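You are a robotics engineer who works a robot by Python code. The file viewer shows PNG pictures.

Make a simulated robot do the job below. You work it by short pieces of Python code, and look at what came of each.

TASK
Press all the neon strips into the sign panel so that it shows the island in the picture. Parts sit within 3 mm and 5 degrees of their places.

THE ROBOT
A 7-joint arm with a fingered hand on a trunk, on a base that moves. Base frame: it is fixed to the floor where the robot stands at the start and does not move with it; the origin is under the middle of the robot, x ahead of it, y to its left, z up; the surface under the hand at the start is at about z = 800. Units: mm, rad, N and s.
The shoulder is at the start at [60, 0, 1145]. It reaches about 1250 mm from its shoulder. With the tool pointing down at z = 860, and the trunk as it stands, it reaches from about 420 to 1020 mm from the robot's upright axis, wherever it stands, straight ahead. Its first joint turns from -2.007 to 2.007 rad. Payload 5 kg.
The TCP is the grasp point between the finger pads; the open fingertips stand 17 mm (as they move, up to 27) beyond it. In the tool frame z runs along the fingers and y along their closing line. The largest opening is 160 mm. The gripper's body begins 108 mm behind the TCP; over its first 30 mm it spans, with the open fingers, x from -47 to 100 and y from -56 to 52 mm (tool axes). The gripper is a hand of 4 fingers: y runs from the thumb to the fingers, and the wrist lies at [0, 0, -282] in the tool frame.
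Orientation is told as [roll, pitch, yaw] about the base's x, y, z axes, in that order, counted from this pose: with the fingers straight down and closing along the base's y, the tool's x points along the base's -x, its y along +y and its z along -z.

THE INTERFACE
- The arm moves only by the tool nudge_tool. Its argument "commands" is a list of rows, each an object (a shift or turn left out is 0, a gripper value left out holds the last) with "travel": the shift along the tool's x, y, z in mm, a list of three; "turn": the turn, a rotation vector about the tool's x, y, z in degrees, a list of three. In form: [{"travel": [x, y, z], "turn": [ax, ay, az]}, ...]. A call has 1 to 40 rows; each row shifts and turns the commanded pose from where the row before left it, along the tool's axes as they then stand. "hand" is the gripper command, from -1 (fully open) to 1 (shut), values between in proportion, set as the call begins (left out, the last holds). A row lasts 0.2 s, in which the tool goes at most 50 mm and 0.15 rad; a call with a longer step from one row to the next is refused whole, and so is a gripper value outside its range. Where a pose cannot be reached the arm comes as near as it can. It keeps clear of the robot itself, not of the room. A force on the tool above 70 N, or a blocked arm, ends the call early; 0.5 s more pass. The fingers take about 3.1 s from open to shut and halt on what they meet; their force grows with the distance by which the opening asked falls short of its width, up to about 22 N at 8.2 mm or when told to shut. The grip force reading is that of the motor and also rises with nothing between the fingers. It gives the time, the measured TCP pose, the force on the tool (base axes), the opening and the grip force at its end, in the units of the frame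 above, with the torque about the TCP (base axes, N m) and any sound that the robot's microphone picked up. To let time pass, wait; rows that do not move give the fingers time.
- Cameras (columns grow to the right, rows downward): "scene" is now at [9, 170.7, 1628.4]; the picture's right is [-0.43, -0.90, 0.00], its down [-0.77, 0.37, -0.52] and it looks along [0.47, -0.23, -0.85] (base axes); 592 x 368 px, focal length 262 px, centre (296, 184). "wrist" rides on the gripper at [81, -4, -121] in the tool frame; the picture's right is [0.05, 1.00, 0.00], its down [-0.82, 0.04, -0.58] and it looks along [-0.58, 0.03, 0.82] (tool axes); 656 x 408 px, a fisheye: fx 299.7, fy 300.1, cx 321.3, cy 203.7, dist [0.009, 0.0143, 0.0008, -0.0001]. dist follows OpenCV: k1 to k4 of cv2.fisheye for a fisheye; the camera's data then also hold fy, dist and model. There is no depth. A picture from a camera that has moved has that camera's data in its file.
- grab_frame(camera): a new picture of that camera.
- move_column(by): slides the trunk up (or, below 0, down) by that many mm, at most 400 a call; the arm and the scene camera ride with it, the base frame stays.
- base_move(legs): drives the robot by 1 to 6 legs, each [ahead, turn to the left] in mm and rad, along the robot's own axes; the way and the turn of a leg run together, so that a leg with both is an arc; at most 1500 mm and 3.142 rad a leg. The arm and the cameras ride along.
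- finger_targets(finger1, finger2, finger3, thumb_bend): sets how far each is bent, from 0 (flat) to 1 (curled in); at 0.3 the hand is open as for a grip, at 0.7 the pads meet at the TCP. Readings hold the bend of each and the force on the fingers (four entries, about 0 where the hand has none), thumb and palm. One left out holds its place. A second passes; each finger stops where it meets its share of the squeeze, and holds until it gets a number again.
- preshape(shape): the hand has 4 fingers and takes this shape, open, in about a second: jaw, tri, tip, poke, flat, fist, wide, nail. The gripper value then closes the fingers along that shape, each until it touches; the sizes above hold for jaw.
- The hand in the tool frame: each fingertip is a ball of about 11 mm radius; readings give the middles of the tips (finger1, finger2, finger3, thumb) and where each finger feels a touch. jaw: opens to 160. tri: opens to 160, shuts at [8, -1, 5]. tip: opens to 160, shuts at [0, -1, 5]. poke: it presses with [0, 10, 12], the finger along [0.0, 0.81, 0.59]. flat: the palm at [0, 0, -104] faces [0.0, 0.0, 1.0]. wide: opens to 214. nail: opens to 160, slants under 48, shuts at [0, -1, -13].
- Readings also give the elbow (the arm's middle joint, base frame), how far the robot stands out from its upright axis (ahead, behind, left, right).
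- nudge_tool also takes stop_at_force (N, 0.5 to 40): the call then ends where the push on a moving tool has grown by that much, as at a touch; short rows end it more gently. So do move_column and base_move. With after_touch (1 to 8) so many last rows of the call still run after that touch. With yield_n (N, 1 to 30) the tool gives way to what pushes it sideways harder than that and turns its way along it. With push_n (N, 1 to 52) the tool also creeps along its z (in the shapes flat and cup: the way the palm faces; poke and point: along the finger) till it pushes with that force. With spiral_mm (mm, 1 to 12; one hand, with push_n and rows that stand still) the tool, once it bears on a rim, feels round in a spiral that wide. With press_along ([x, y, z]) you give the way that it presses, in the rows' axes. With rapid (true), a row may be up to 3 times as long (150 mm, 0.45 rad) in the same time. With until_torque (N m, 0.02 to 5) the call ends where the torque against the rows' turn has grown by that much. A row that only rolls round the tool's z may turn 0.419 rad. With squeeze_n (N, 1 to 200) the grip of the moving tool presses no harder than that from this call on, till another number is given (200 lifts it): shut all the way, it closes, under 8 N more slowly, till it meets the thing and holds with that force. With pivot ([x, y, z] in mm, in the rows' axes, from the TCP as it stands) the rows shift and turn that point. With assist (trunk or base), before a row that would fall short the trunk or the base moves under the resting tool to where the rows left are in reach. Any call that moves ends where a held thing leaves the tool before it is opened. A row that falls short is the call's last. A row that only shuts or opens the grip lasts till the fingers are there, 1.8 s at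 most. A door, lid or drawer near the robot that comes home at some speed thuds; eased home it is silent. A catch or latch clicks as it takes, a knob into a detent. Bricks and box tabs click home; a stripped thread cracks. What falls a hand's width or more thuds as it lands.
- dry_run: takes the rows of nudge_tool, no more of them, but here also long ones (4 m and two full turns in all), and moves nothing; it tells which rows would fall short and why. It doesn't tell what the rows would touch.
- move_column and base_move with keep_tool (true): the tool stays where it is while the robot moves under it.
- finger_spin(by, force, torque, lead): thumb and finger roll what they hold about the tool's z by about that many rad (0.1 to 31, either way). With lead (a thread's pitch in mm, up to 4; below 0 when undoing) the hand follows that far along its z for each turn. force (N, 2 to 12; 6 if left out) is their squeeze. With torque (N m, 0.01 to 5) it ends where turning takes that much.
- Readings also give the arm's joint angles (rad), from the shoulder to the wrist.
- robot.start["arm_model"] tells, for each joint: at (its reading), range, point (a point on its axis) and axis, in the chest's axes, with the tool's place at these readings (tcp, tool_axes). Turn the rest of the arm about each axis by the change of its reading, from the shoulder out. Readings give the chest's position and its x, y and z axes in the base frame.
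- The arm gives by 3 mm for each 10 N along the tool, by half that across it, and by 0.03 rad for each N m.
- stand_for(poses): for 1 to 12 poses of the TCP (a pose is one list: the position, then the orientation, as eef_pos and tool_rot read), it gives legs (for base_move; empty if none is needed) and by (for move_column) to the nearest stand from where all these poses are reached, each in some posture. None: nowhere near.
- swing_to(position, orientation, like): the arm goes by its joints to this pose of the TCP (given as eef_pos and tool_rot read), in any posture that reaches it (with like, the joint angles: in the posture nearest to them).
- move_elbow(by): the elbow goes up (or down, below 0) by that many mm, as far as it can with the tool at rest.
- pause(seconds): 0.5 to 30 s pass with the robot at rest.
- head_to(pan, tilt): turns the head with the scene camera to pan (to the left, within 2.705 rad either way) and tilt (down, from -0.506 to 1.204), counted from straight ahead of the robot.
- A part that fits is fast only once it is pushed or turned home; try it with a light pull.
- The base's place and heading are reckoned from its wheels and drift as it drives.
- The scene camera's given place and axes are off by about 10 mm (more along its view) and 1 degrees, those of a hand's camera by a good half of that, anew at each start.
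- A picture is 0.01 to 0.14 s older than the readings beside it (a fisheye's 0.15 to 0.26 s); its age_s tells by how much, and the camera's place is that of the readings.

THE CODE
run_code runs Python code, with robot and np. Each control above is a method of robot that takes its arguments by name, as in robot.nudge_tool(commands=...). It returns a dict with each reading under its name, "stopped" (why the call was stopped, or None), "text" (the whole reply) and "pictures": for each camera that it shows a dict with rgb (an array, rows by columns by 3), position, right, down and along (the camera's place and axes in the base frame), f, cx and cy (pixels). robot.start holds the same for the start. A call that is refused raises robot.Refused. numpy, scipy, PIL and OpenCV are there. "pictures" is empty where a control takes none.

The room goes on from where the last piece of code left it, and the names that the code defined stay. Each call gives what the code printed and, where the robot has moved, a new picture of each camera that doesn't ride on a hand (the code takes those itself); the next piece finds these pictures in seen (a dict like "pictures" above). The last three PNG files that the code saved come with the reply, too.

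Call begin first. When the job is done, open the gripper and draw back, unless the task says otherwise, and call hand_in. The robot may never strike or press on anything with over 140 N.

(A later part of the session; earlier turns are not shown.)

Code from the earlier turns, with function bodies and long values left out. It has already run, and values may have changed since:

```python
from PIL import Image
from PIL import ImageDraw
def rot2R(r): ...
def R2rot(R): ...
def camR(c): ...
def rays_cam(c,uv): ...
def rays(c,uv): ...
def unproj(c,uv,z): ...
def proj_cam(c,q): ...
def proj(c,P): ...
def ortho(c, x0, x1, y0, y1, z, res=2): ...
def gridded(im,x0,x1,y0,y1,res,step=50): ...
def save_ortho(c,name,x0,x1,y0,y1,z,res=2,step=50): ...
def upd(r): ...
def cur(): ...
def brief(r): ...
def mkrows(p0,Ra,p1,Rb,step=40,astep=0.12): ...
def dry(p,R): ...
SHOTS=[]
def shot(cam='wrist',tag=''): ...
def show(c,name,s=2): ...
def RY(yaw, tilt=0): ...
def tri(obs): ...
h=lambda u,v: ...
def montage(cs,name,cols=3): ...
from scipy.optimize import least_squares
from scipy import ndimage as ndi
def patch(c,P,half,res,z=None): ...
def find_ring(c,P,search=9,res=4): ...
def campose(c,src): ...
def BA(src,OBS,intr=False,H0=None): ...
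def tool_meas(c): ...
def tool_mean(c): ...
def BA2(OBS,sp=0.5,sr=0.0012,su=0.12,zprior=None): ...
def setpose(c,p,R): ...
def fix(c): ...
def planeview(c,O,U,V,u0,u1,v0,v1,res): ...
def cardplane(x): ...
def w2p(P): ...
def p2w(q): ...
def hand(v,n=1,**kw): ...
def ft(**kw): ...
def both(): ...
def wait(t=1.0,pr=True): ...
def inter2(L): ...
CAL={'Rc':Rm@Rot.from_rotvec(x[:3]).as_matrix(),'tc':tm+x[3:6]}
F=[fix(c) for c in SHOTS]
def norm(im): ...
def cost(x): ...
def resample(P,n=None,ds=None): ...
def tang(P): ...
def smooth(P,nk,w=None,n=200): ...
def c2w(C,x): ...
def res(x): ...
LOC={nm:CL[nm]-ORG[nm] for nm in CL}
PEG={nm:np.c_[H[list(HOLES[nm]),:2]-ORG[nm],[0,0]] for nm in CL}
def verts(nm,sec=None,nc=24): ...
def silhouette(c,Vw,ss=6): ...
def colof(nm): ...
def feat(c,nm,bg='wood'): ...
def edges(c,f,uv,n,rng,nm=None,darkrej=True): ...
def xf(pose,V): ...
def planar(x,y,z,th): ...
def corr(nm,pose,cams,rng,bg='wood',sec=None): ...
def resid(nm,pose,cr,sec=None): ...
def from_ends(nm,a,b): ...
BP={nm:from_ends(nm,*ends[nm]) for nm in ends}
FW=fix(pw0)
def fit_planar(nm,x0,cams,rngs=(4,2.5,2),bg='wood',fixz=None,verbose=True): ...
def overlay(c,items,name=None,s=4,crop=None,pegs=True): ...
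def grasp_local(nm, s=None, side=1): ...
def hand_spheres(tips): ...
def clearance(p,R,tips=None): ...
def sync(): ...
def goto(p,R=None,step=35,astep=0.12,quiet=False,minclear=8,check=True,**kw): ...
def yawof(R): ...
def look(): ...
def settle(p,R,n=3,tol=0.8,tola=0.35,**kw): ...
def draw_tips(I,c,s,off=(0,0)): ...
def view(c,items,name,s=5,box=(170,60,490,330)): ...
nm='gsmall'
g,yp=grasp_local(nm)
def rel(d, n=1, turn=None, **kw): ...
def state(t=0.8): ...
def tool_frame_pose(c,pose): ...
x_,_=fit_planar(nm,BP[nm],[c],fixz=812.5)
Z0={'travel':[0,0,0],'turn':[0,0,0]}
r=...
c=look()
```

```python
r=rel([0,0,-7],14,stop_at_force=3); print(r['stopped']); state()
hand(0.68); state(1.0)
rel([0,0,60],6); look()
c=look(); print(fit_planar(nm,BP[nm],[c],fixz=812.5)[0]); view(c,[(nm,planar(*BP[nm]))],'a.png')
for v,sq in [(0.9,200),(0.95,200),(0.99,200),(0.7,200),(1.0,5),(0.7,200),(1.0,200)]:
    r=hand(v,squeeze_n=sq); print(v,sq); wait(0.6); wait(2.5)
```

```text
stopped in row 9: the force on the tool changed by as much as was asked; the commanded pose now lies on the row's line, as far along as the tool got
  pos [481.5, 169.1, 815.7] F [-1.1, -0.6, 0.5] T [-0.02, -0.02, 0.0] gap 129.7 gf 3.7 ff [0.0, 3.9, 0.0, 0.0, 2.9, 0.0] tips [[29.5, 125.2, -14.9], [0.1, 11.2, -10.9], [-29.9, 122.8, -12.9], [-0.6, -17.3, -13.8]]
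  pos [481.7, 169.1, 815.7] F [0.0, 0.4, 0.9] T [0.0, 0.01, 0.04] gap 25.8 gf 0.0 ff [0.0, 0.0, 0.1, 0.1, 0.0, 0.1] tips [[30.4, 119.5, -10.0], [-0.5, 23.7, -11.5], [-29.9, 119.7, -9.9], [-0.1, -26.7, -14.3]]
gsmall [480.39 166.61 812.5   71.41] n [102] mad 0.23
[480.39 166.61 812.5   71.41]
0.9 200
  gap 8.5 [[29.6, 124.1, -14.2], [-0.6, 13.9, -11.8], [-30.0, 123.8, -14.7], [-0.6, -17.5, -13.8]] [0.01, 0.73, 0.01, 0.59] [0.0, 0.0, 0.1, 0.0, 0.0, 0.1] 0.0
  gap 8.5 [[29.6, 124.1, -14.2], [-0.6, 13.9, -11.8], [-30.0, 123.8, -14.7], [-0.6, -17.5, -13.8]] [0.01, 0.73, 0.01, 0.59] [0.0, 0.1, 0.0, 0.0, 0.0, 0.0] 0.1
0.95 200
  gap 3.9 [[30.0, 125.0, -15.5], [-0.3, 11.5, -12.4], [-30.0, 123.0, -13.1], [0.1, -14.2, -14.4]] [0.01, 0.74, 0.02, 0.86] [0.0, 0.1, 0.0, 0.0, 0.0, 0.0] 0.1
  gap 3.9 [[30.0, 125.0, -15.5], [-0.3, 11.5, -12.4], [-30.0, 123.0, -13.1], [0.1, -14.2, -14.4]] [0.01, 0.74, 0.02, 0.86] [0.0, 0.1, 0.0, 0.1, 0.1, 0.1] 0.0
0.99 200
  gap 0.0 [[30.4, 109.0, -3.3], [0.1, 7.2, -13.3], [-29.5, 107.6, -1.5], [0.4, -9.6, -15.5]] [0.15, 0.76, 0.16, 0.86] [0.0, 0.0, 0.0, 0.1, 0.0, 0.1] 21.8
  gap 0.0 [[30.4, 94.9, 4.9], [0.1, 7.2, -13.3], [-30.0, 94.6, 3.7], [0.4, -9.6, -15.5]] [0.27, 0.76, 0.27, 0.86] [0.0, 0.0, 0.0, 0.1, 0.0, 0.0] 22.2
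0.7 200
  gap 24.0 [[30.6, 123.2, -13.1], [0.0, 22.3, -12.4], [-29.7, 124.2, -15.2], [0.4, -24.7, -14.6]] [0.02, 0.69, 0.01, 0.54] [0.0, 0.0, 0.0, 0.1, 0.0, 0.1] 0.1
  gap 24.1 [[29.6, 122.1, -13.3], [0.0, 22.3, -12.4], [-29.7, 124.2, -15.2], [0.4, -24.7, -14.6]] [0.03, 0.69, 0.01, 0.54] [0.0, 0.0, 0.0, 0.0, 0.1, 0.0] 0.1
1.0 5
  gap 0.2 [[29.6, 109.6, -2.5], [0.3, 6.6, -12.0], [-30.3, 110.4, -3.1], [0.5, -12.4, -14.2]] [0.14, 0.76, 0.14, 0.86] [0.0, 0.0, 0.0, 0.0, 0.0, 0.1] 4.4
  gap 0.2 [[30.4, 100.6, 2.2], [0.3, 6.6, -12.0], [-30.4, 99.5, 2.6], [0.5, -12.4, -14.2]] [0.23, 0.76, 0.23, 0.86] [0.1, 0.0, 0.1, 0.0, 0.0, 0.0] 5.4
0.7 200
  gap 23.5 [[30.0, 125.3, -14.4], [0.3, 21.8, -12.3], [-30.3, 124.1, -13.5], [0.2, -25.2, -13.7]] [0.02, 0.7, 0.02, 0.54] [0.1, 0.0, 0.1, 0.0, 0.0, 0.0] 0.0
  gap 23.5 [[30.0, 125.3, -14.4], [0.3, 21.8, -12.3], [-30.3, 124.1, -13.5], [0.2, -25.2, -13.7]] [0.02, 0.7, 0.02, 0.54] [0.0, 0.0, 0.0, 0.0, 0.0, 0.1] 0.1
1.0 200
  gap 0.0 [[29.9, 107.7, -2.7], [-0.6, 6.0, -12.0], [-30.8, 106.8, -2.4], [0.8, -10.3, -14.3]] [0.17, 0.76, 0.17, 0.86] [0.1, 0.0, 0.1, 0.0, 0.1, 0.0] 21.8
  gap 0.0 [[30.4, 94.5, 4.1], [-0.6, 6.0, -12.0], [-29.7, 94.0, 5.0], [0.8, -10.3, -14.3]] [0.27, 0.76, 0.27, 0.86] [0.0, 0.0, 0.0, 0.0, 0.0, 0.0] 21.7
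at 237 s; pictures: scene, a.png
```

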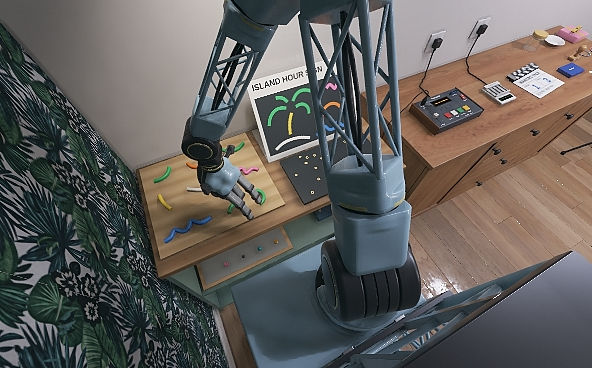

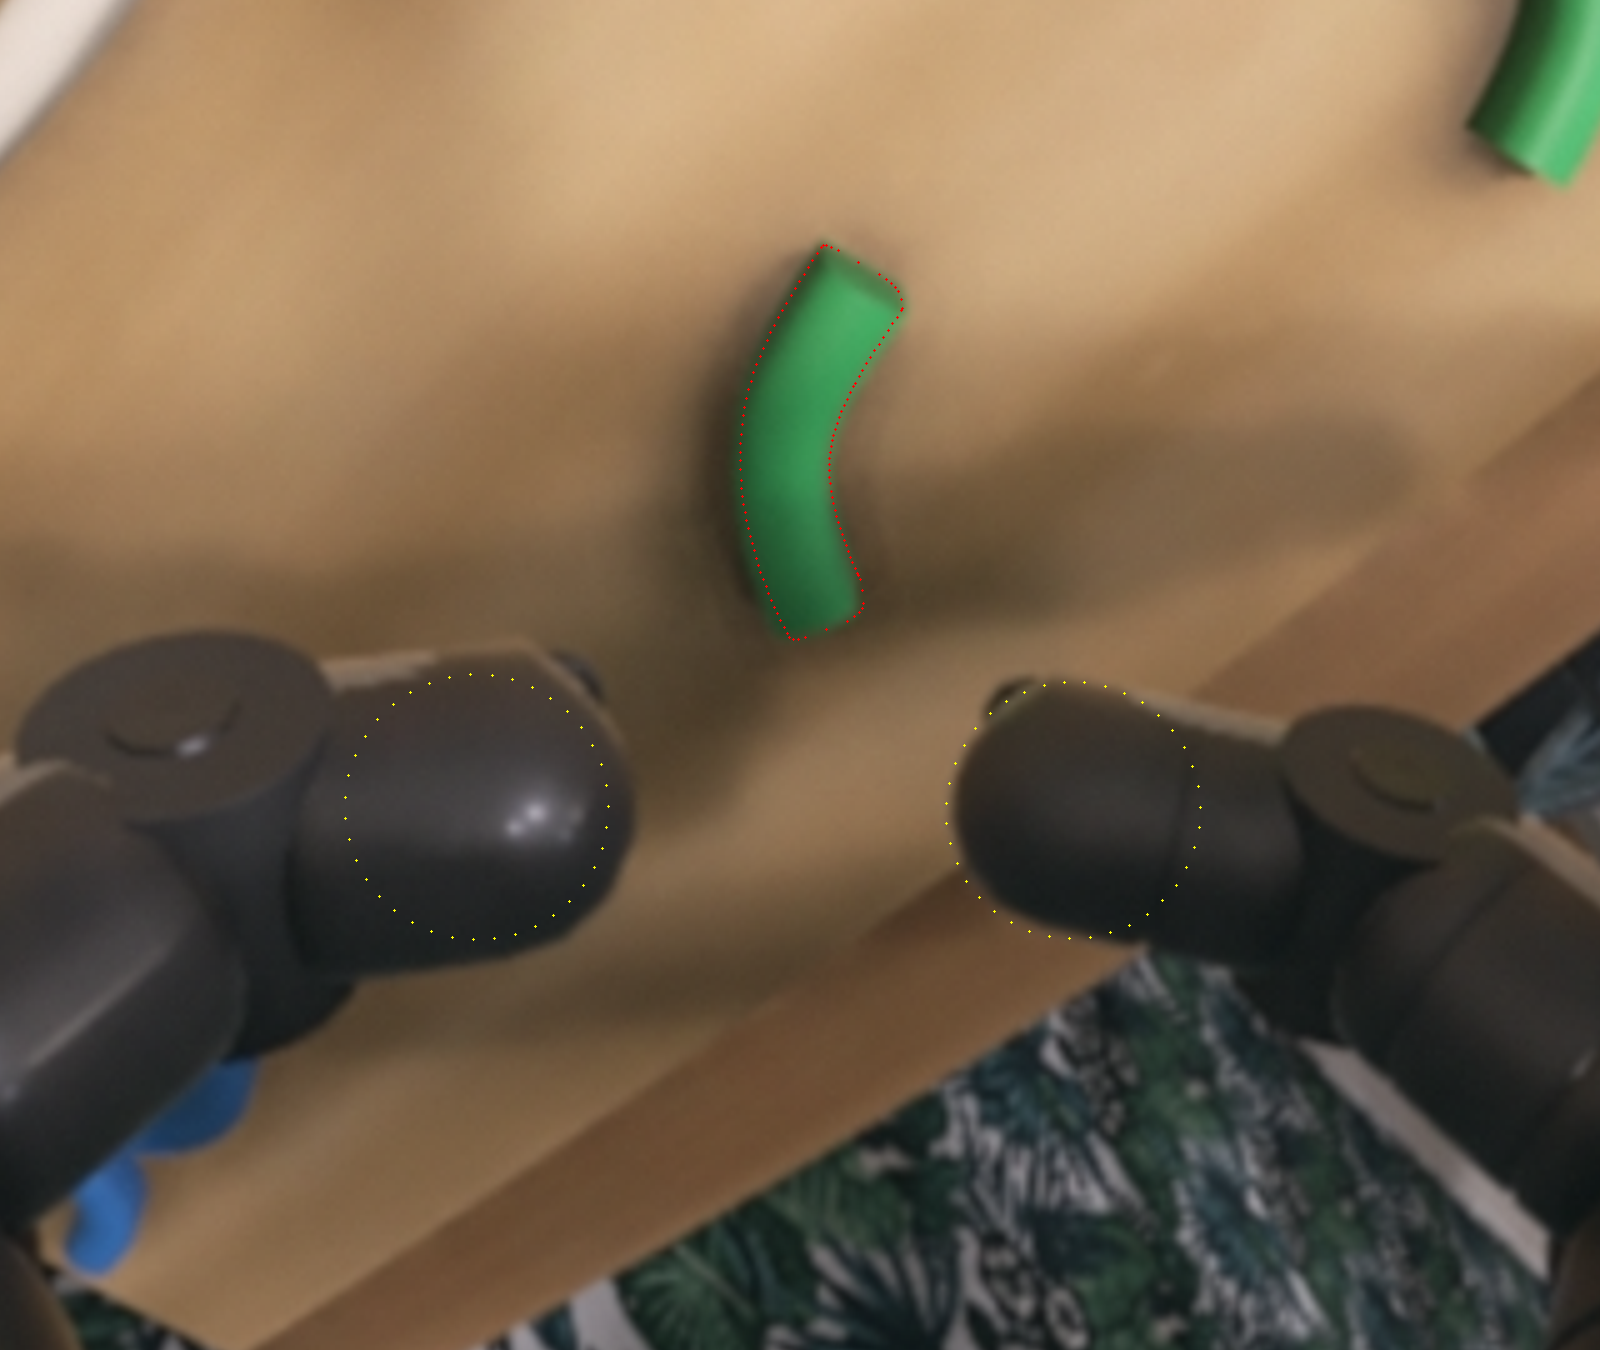

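```python
hand(0.68,squeeze_n=200)
SEC={'w':5.7,'h1':6.5,'h2':5.7}
def verts(nm,sec=None,nc=None):
    sec=sec or SEC
    C=resample(LOC[nm],ds=1.0); T=tang(C); N=np.c_[-T[:,1],T[:,0]]
    a=np.linspace(0,np.pi,15); w=sec['w'];h1=sec['h1']
    u=np.r_[w*np.cos(a),[-w]*3,np.linspace(-w,w,8)[1:-1],[w]*3]
    v=np.r_[h1+sec['h2']*np.sin(a),h1*np.array([2/3,1/3,0]),np.zeros(6),h1*np.array([0,1/3,2/3])]
    V=np.zeros((len(C),len(u),3)); V[...,:2]=C[:,None]+N[:,None]*u[None,:,None]; V[...,2]=v
    return V
for i,c in enumerate(SHOTS[36:]): print(i+36,c['tcp'],c['tips'][1],end=' | ')
def edges(c,f,uv,n,rng,nm=None,darkrej=True):
    t=np.arange(-rng-2,rng+2.01,0.25); P=uv[:,None]+n[:,None]*t[None,:,None]
    pr=ndi.map_coordinates(f,[P[...,1],P[...,0]],order=3,mode='nearest'); g=-ndi.gaussian_filter1d(pr,2.0,axis=1,order=1)*4
    gi=g[:,8:-8]; i=gi.argmax(1)+8; a=np.arange(len(uv))
    den=g[a,i-1]-2*g[a,i]+g[a,i+1]; off=t[i]+0.25*0.5*(g[a,i-1]-g[a,i+1])/np.where(np.abs(den)<1e-9,-1e-9,den)
    ok=(i>8)&(i<len(t)-9)&(g[a,i]>0.035)&(pr[a,i-8]>0.15)&(pr[a,i+8]<0.5*pr[a,i-8])
    ok&=(uv[:,0]>4)&(uv[:,0]<651)&(uv[:,1]>4)&(uv[:,1]<403)
    E=uv+n*off[:,None]
    ok&=~fingermask(c,E)
    return E,ok
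def fingermask(c,E):
    # rays that pass a finger's last segments
    d=rays(c,E)@c['R']; o=CAL['tc']; m=np.zeros(len(E),bool); T=c['tips']
    for j,t in enumerate(T):
        sg=-1 if j==3 else 1; r0=14.5 if j==3 else 12.5
        nail=t[2]<-6 and abs(t[1])<45
        k=t+(np.array([0,sg*28,-8]) if nail else np.array([0,sg*20,-22]) if abs(t[1])<60 else np.array([0,-sg*8,-28]))
        k2=np.array([t[0],sg*max(60,abs(t[1])*0.7),-55.])
        for a in np.linspace(0,1,5):
            for P,r in((t+(k-t)*a,r0+2*a),(k+(k2-k)*a,r0+3)):
                v=P-o; m|=np.linalg.norm(v-(d@v)[:,None]*d,axis=1)<r
    return m
for c in F+[FW]:
    if 'tips' not in c: c['tips']=np.array(robot.start['fingertips'])
near=[fix(c) for c in SHOTS[36:] if np.linalg.norm(c['tips'][1]-c['tips'][3])>45]
print(len(near))
data=[]
for c in near: 
    x_,cr=fit_planar('gsmall',BP['gsmall'],[c],fixz=812,verbose=False); data.append(('gsmall',x_,cr))
for nm_ in ('gsmall','gcurl','blue','pink','white','orange','glong'):
    for k in (14,17,18):
        try:
            x_,cr=fit_planar(nm_,BP[nm_],[F[k]],fixz=812,verbose=False)
            if len(cr[0][1])>80: data.append((nm_,x_,cr))
        except Exception as ex: pass
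def f(v):
    sec={'w':v[0],'h1':v[1],'h2':v[2]}; o=v[3:].reshape(-1,3)
    return np.concatenate([resid(n_,planar(x_[0]+d_[0],x_[1]+d_[1],812,x_[3]+d_[2]),cr,sec) for (n_,x_,cr),d_ in zip(data,o)])
s=least_squares(f,np.r_[5.7,6.5,5.7,np.zeros(3*len(data))],loss='cauchy',f_scale=0.5,max_nfev=15); print(s.x[:3],np.median(np.abs(s.fun)))
SEC.update(w=s.x[0],h1=s.x[1],h2=s.x[2])
c=near[-2]; x_,cr=fit_planar('gsmall',BP['gsmall'],[c],fixz=812); view(c,[('gsmall',planar(*x_))],'a.png')
```

```text
36 [478.4 165.3 930.3] [ 0.  24.1  5.9] | 37 [478.4 165.3 930.2] [ 0.  24.1  5.9] | 38 [484.7 166.9 861.5] [ 0.  24.1  5.9] | 39 [481.6 168.3 860. ] [ 0.  24.1  5.9] | 40 [483.5 168.8 859. ] [ 0.  24.1  5.9] | 41 [483.7 169.8 830.2] [ 0.  24.1  5.9] | 42 [482.2 170.2 831.9] [-0.1 12.3  6.3] | 43 [481.8 168.3 834.6] [ 0.2 10.1  6. ] | 44 [482.5 169.  878.6] [  0.   23.2 -11.7] | 45 [483.5 168.2 834.7] [  0.   23.2 -11.7] | 46 [483.4 169.3 836.8] [  0.   23.2 -11.7] | 47 [484.5 167.7 834.2] [  0.   23.2 -11.7] | 48 [482.8 166.8 809.8] [  0.   23.2 -11.7] | 49 [480.5 167.6 810.9] [ -0.3  12.3 -11.4] | 50 [481.4 168.1 809.8] [ -0.3  12.3 -11.4] | 51 [482.8 168.2 818.5] [  0.1  11.2 -10.9] | 52 [483.  168.3 876.2] [ -0.5  23.7 -11.5] | 53 [483.  168.3 876.1] [ -0.5  23.7 -11.5] | 13
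[5.57 7.89 4.21] 0.2871774711630527
gsmall [480.25 166.9  812.    70.68] n [113] mad 0.22
at 239 s; pictures: scene, a.png
```

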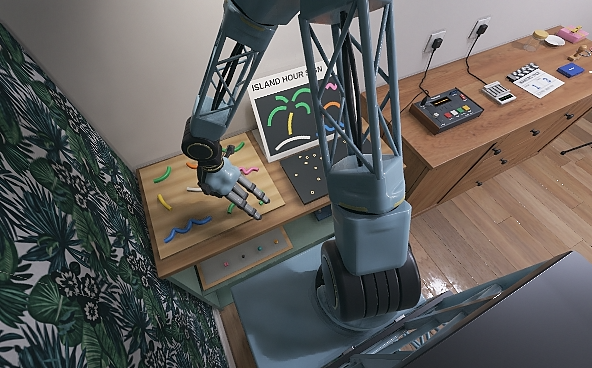

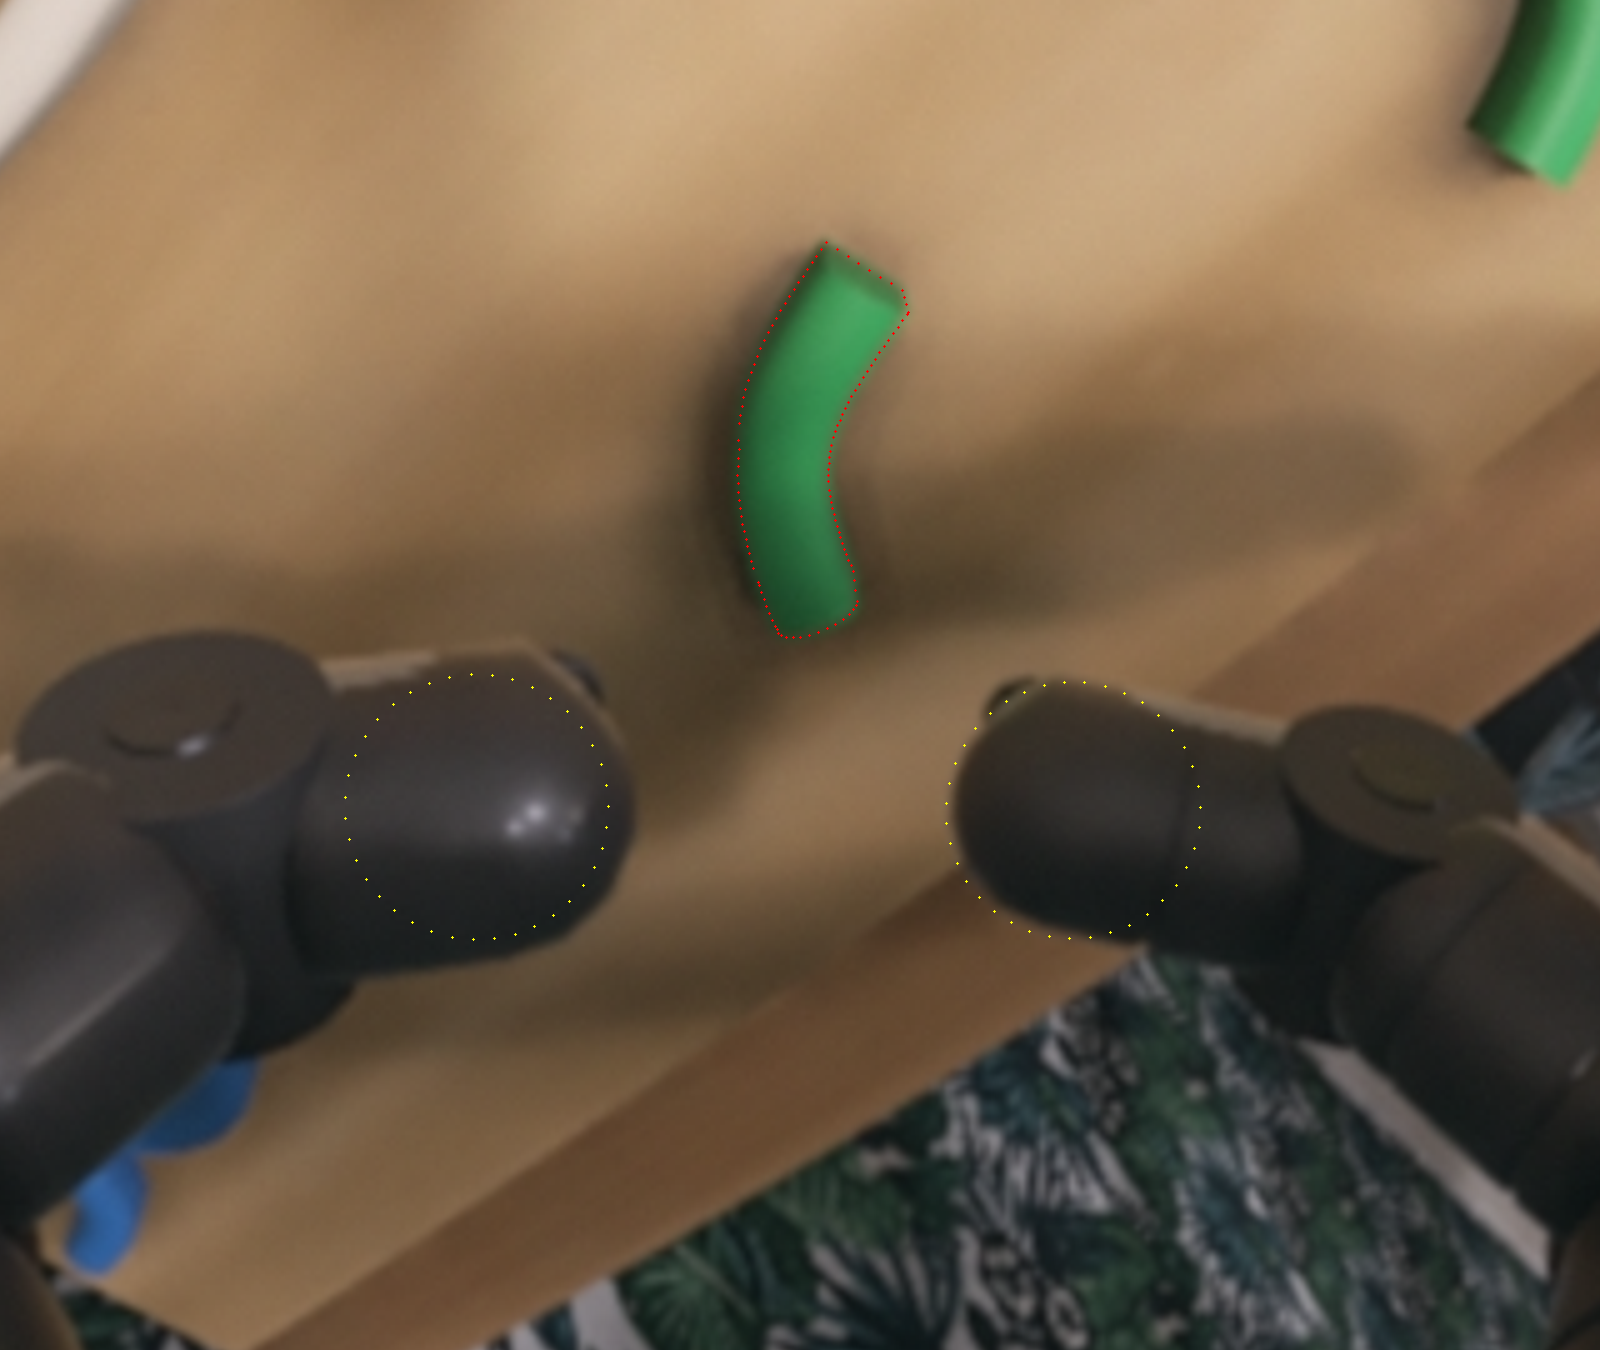

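```python
ZB=812.0
def locate(nm,g,c,verbose=True):
    x_,_=fit_planar(nm,BP[nm],[c],fixz=ZB,verbose=False)
    gt=c['R'].T@(xf(planar(*x_),np.r_[g,0])-c['p'])
    if verbose: print('  pose',x_,'grasp point in tool',gt)
    return x_,gt
c=look(); x_,gt=locate(nm,g,c)
rel(c['R']@np.array([gt[0],gt[1]+1.5,0])+[0,0,822-c['p'][2]],5)
c=look(); x_,gt=locate(nm,g,c)
rel(c['R']@np.array([gt[0],gt[1]+1.5,0])+[0,0,813-c['p'][2]],3)
r=rel([0,0,-6],12,stop_at_force=2.5); print(r['stopped'])
c=look(); x_,gt=locate(nm,g,c)
r=upd(robot.nudge_tool(commands=[Z0]*4,push_n=3))
r=upd(robot.nudge_tool(commands=[Z0]*10,hand=0.96,squeeze_n=200,push_n=3)); r=state(1.0); print(r.get('touch')); r=state(2.0)
c=look(); view(c,[(nm,planar(*x_))],'a.png')
```

```text
pose [480.3  166.91 812.    70.63] grasp point in tool [-0.18 -0.07 64.08]
  pose [480.64 167.62 812.    71.02] grasp point in tool [ 0.56 -1.46 11.39]
stopped in row 5: the force on the tool changed by as much as was asked; the commanded pose now lies on the row's line, as far along as the tool got
  pose [480.02 166.69 812.    70.8 ] grasp point in tool [-0.65 -1.5  -1.33]
  pos [481.4, 166.9, 809.7] F [-0.8, -0.5, 6.4] T [-0.54, 0.47, -0.04] gap 6.7 gf 9.7 ff [4.9, 7.3, 1.4, 0.0, 7.9, 0.0] tips [[29.9, 115.6, -7.2], [0.1, 12.1, -11.9], [-29.5, 97.3, 3.2], [0.3, -17.5, -14.9]]
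[[30.4, 114.6, 2.5], [1.8, 4.4, -8.4], [-30.8, 96.5, 12.8], [1.5, -7.2, -10.6]]
  pos [481.4, 166.9, 809.8] F [-1.3, -0.9, 6.2] T [-0.57, 0.46, -0.04] gap 6.7 gf 9.5 ff [5.0, 7.2, 1.3, 0.0, 7.8, 0.0] tips [[29.9, 115.6, -7.2], [0.1, 12.1, -11.9], [-29.5, 97.3, 3.2], [0.3, -17.5, -14.9]]
at 251 s; pictures: scene, a.png
```

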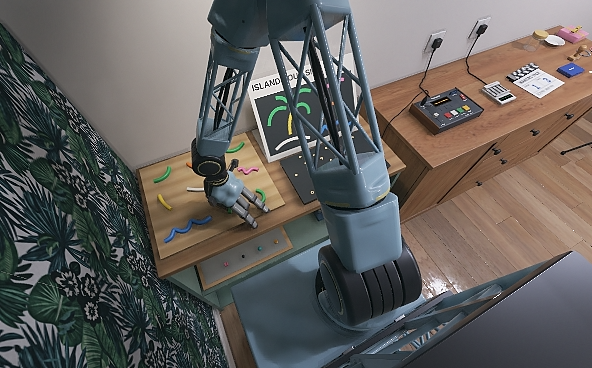

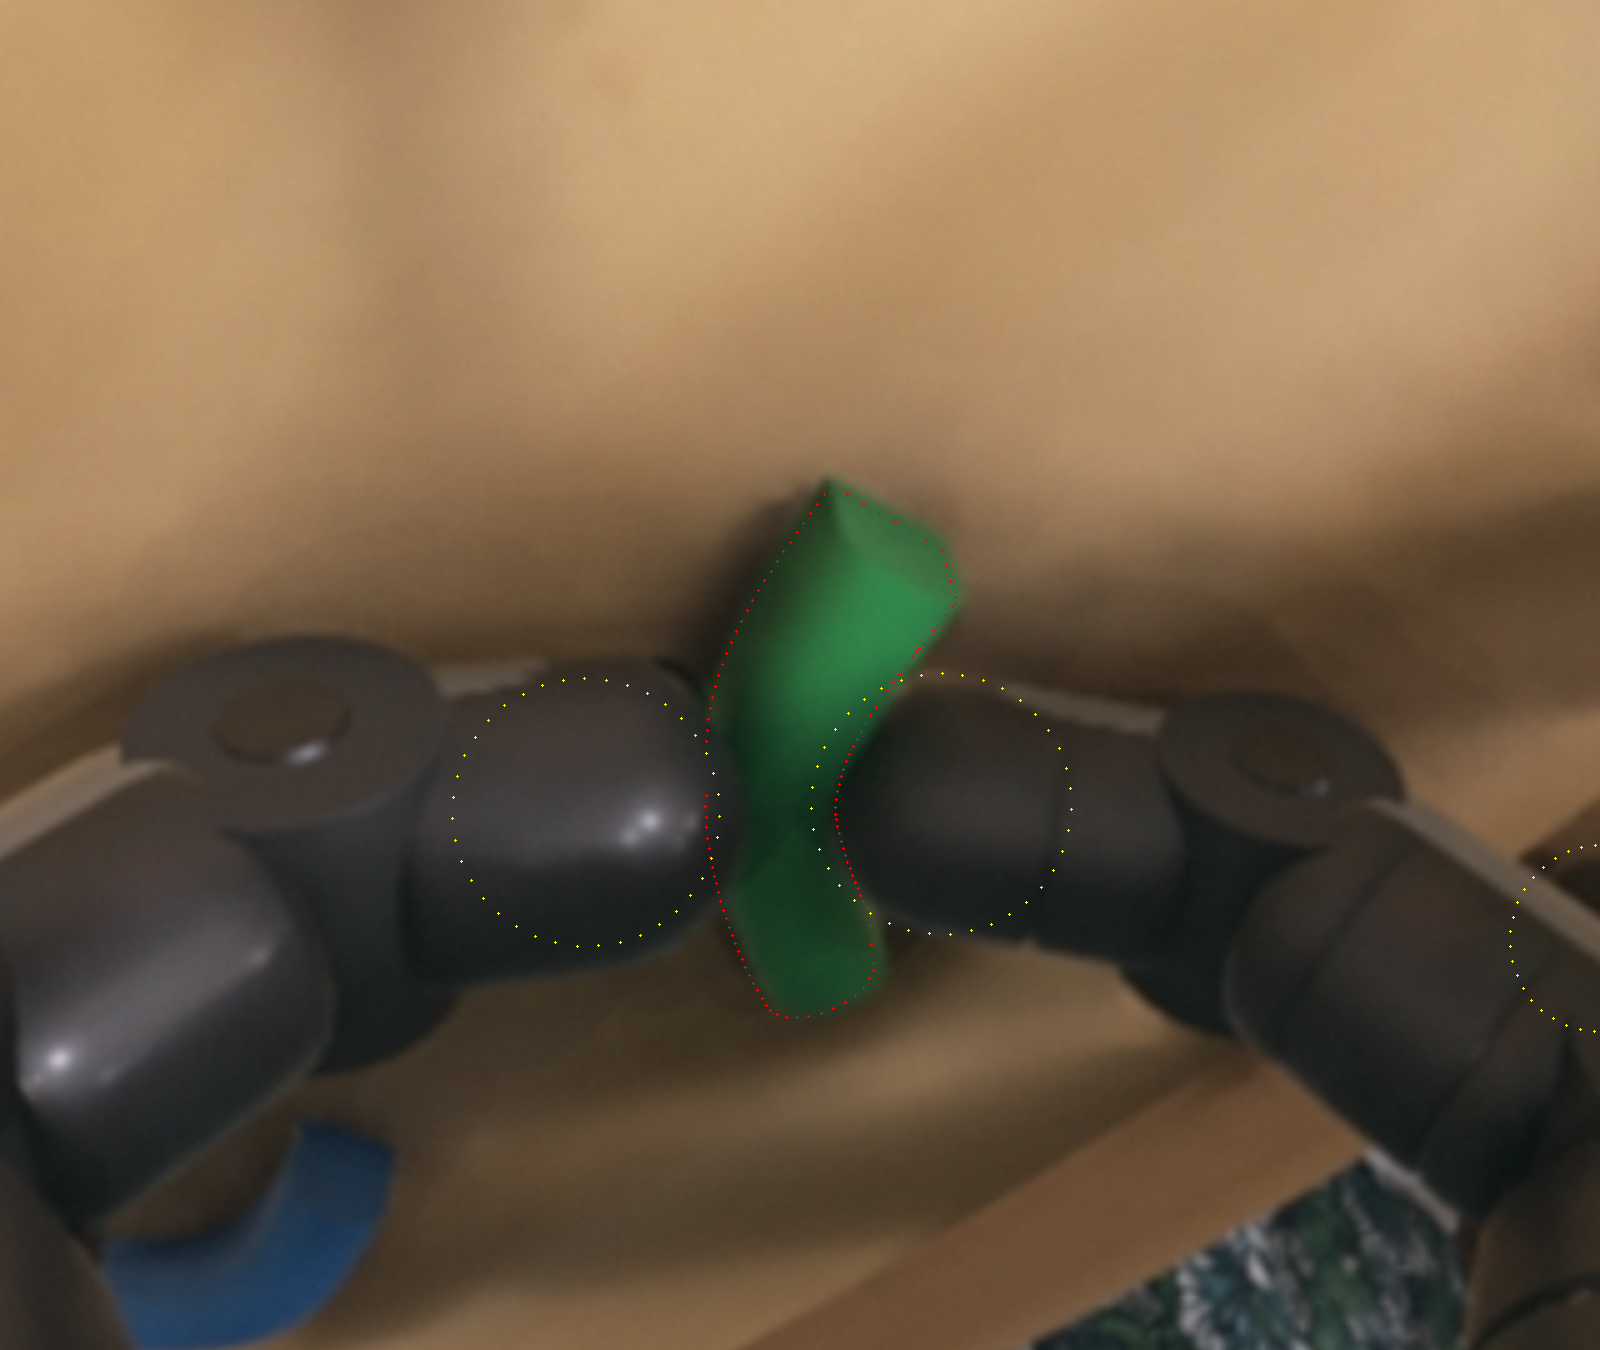

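```python
r=hand(1.0,squeeze_n=15); r=state(0.6); print(r.get('touch'))
c1=look()
r=rel([0,0,24],3); print(r['text'][:200],r['stopped']); r=state(1.0); print(r.get('touch'))
c=look(); 
def inhand_world(c,Th): return c['R']@Th[0], c['p']+c['R']@Th[1]
x_,gt=locate(nm,g,c1); Th=tool_frame_pose(c1,planar(*x_))
view(c,[(nm,inhand_world(c,Th))],'a.png')
```

```text
pos [481.5, 167.0, 809.9] F [-1.6, -0.6, 6.8] T [-0.56, 0.47, 0.01] gap 6.1 gf 15.2 ff [5.0, 11.8, 1.4, 0.1, 13.4, 0.0] tips [[29.9, 115.6, -7.2], [0.1, 12.1, -11.9], [-30.8, 95.5, 4.3], [-0.2, -16.7, -13.3]]
[[30.0, 115.1, 2.5], [3.0, 4.7, -7.2], [-30.7, 95.8, 13.3], [1.4, -7.9, -9.4]]
clock: 253.8
eef_pos: [482.2, 167.0, 833.9]
tool_rot: [0.0, 0.004, 2.313]
contact_force: [0.8, 0.1, -0.7]
torque: [0.0, 0.0, 0.02]
finger_gap: 6.0
finger_force: 15.5
shape: nail
bend: [0.15, 0.74, 0.2 None
  pos [482.2, 167.0, 833.7] F [-0.4, 0.6, -0.2] T [0.0, -0.03, 0.0] gap 6.0 gf 15.3 ff [0.0, 12.0, 0.0, 0.0, 12.7, 0.1] tips [[30.7, 107.4, -1.8], [0.1, 12.1, -11.9], [-29.8, 94.8, 4.7], [-0.2, -16.7, -13.3]]
[None, [2.2, 5.0, -7.3], None, [1.1, -8.1, -10.2]]
  pose [480.46 166.03 812.    71.94] grasp point in tool [ 0.11 -2.01 -1.94]
at 255 s; pictures: scene, a.png
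```

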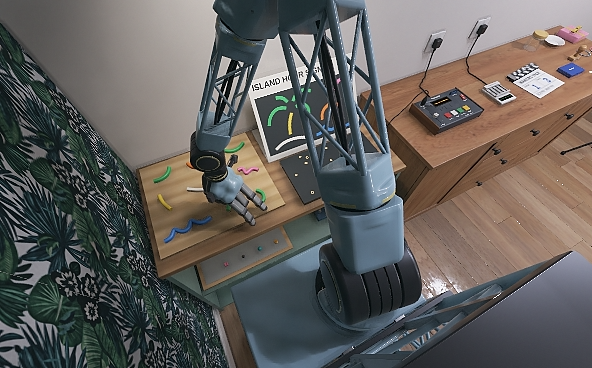

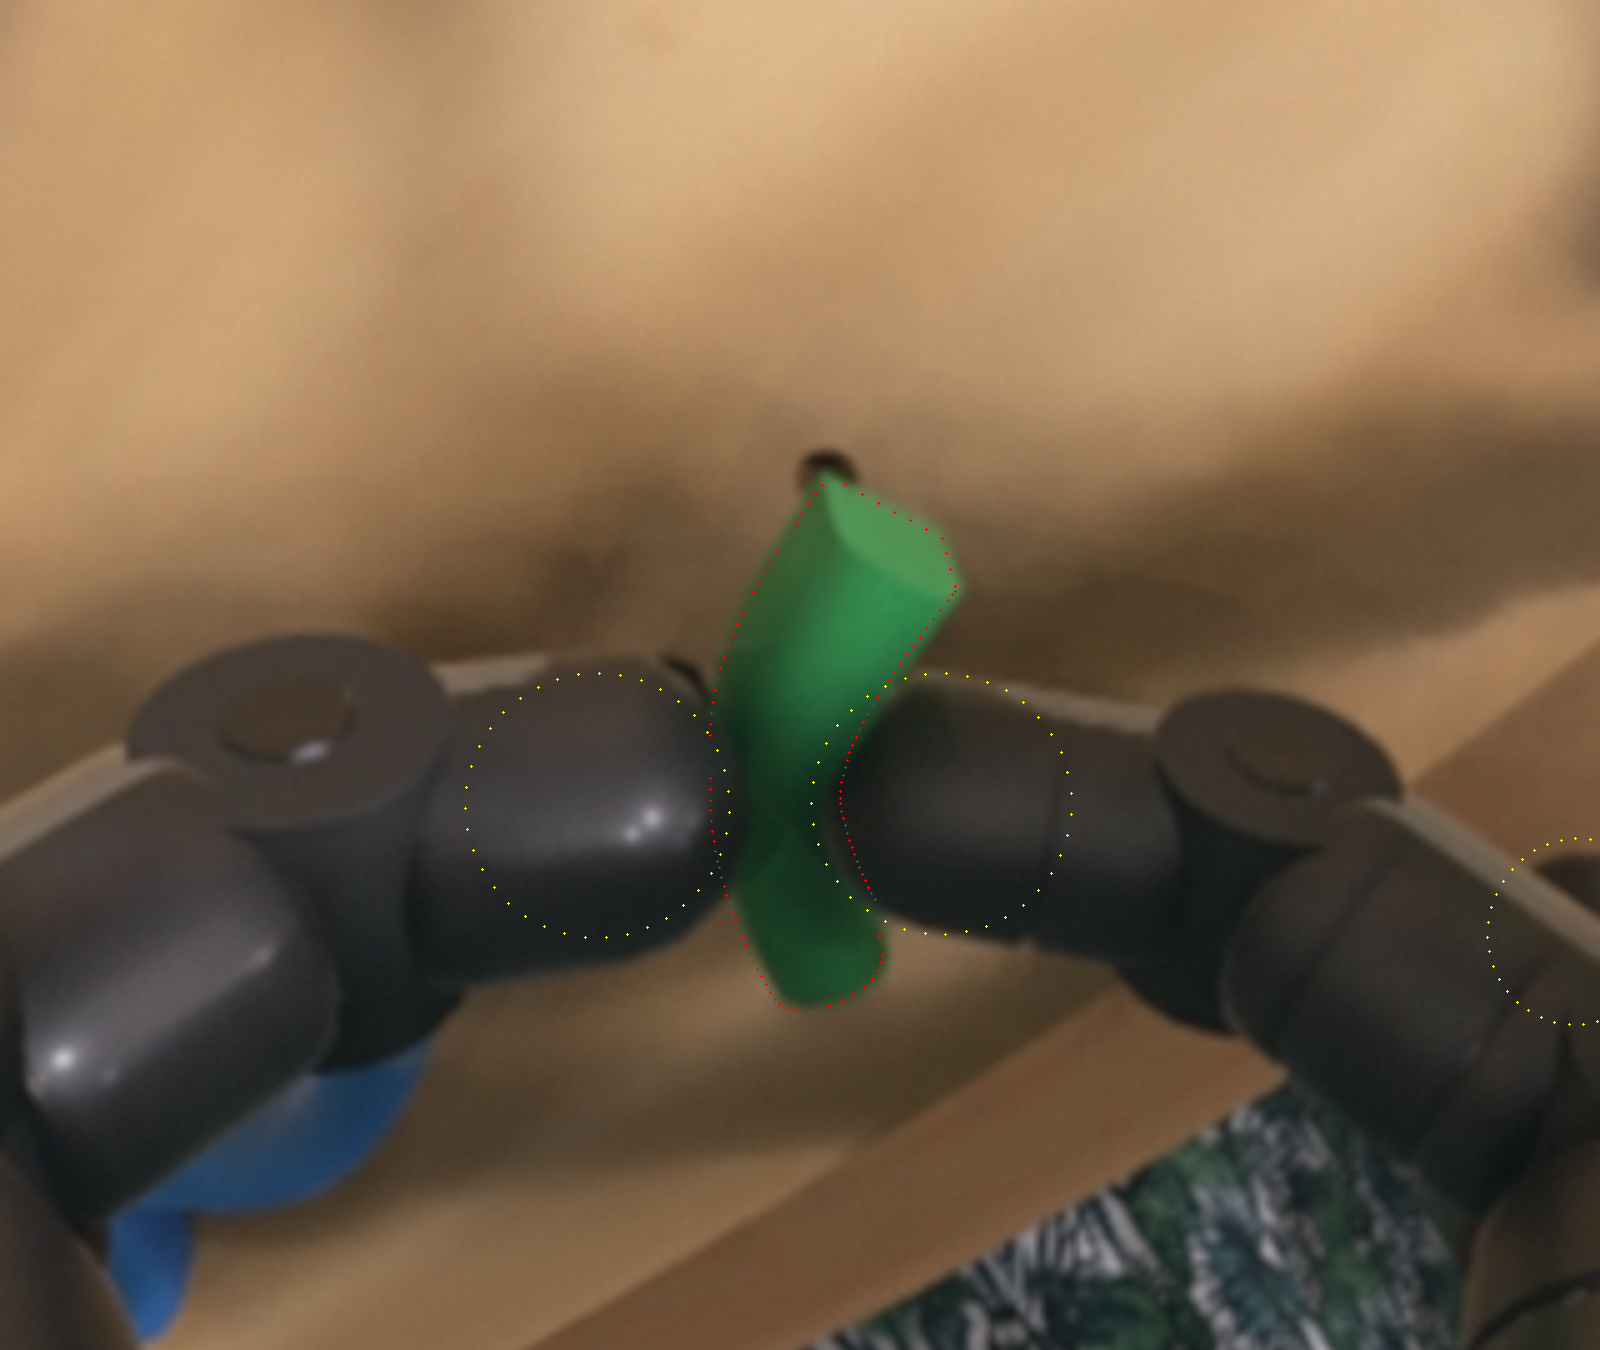

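```python
def idle_up(maxn=6):
    for i in range(maxn):
        r=upd(robot.finger_targets(finger1=0.0,finger3=0.0)); r=upd(robot.pause(seconds=0.8))
        if max(r['bend'][0],r['bend'][2])<0.025: break
    print('idle',i,r['bend'],r['fingertips'],r['finger forces'],r['finger_force'])
idle_up()
rel([0,0,45],4); state()
c=look()
I=overlay(c,[(nm,inhand_world(c,Th))],None,5); d=ImageDraw.Draw(I)
for P in xf(planar(*x_),PEG[nm]):
    u=(proj(c,P)[0]+.5)*5; d.ellipse([u[0]-3,u[1]-3,u[0]+3,u[1]+3],fill=(0,255,255))
I.crop([v*5 for v in (170,60,490,330)]).save('a.png')
Image.fromarray(robot.grab_frame(camera='scene')['pictures']['scene']['rgb'][130:250,170:300]).resize((1040,960),Image.LANCZOS).save('b.png')
```

```text
idle 1 [0.01, 0.74, 0.0, 0.59] [[30.2, 125.1, -14.9], [0.1, 12.1, -11.9], [-30.4, 125.4, -15.5], [-0.2, -16.7, -13.3]] [0.0, 12.1, 0.0, 0.0, 12.7, 0.0] 12.5
  pos [483.4, 166.3, 876.5] F [0.3, 0.2, -0.1] T [-0.02, -0.02, -0.01] gap 130.0 gf 11.9 ff [0.0, 11.9, 0.0, 0.0, 12.8, 0.1] tips [[30.2, 125.1, -14.9], [0.1, 12.1, -11.9], [-30.4, 125.4, -15.5], [-0.2, -16.7, -13.3]]
at 261 s; pictures: scene, a.png, b.png
```

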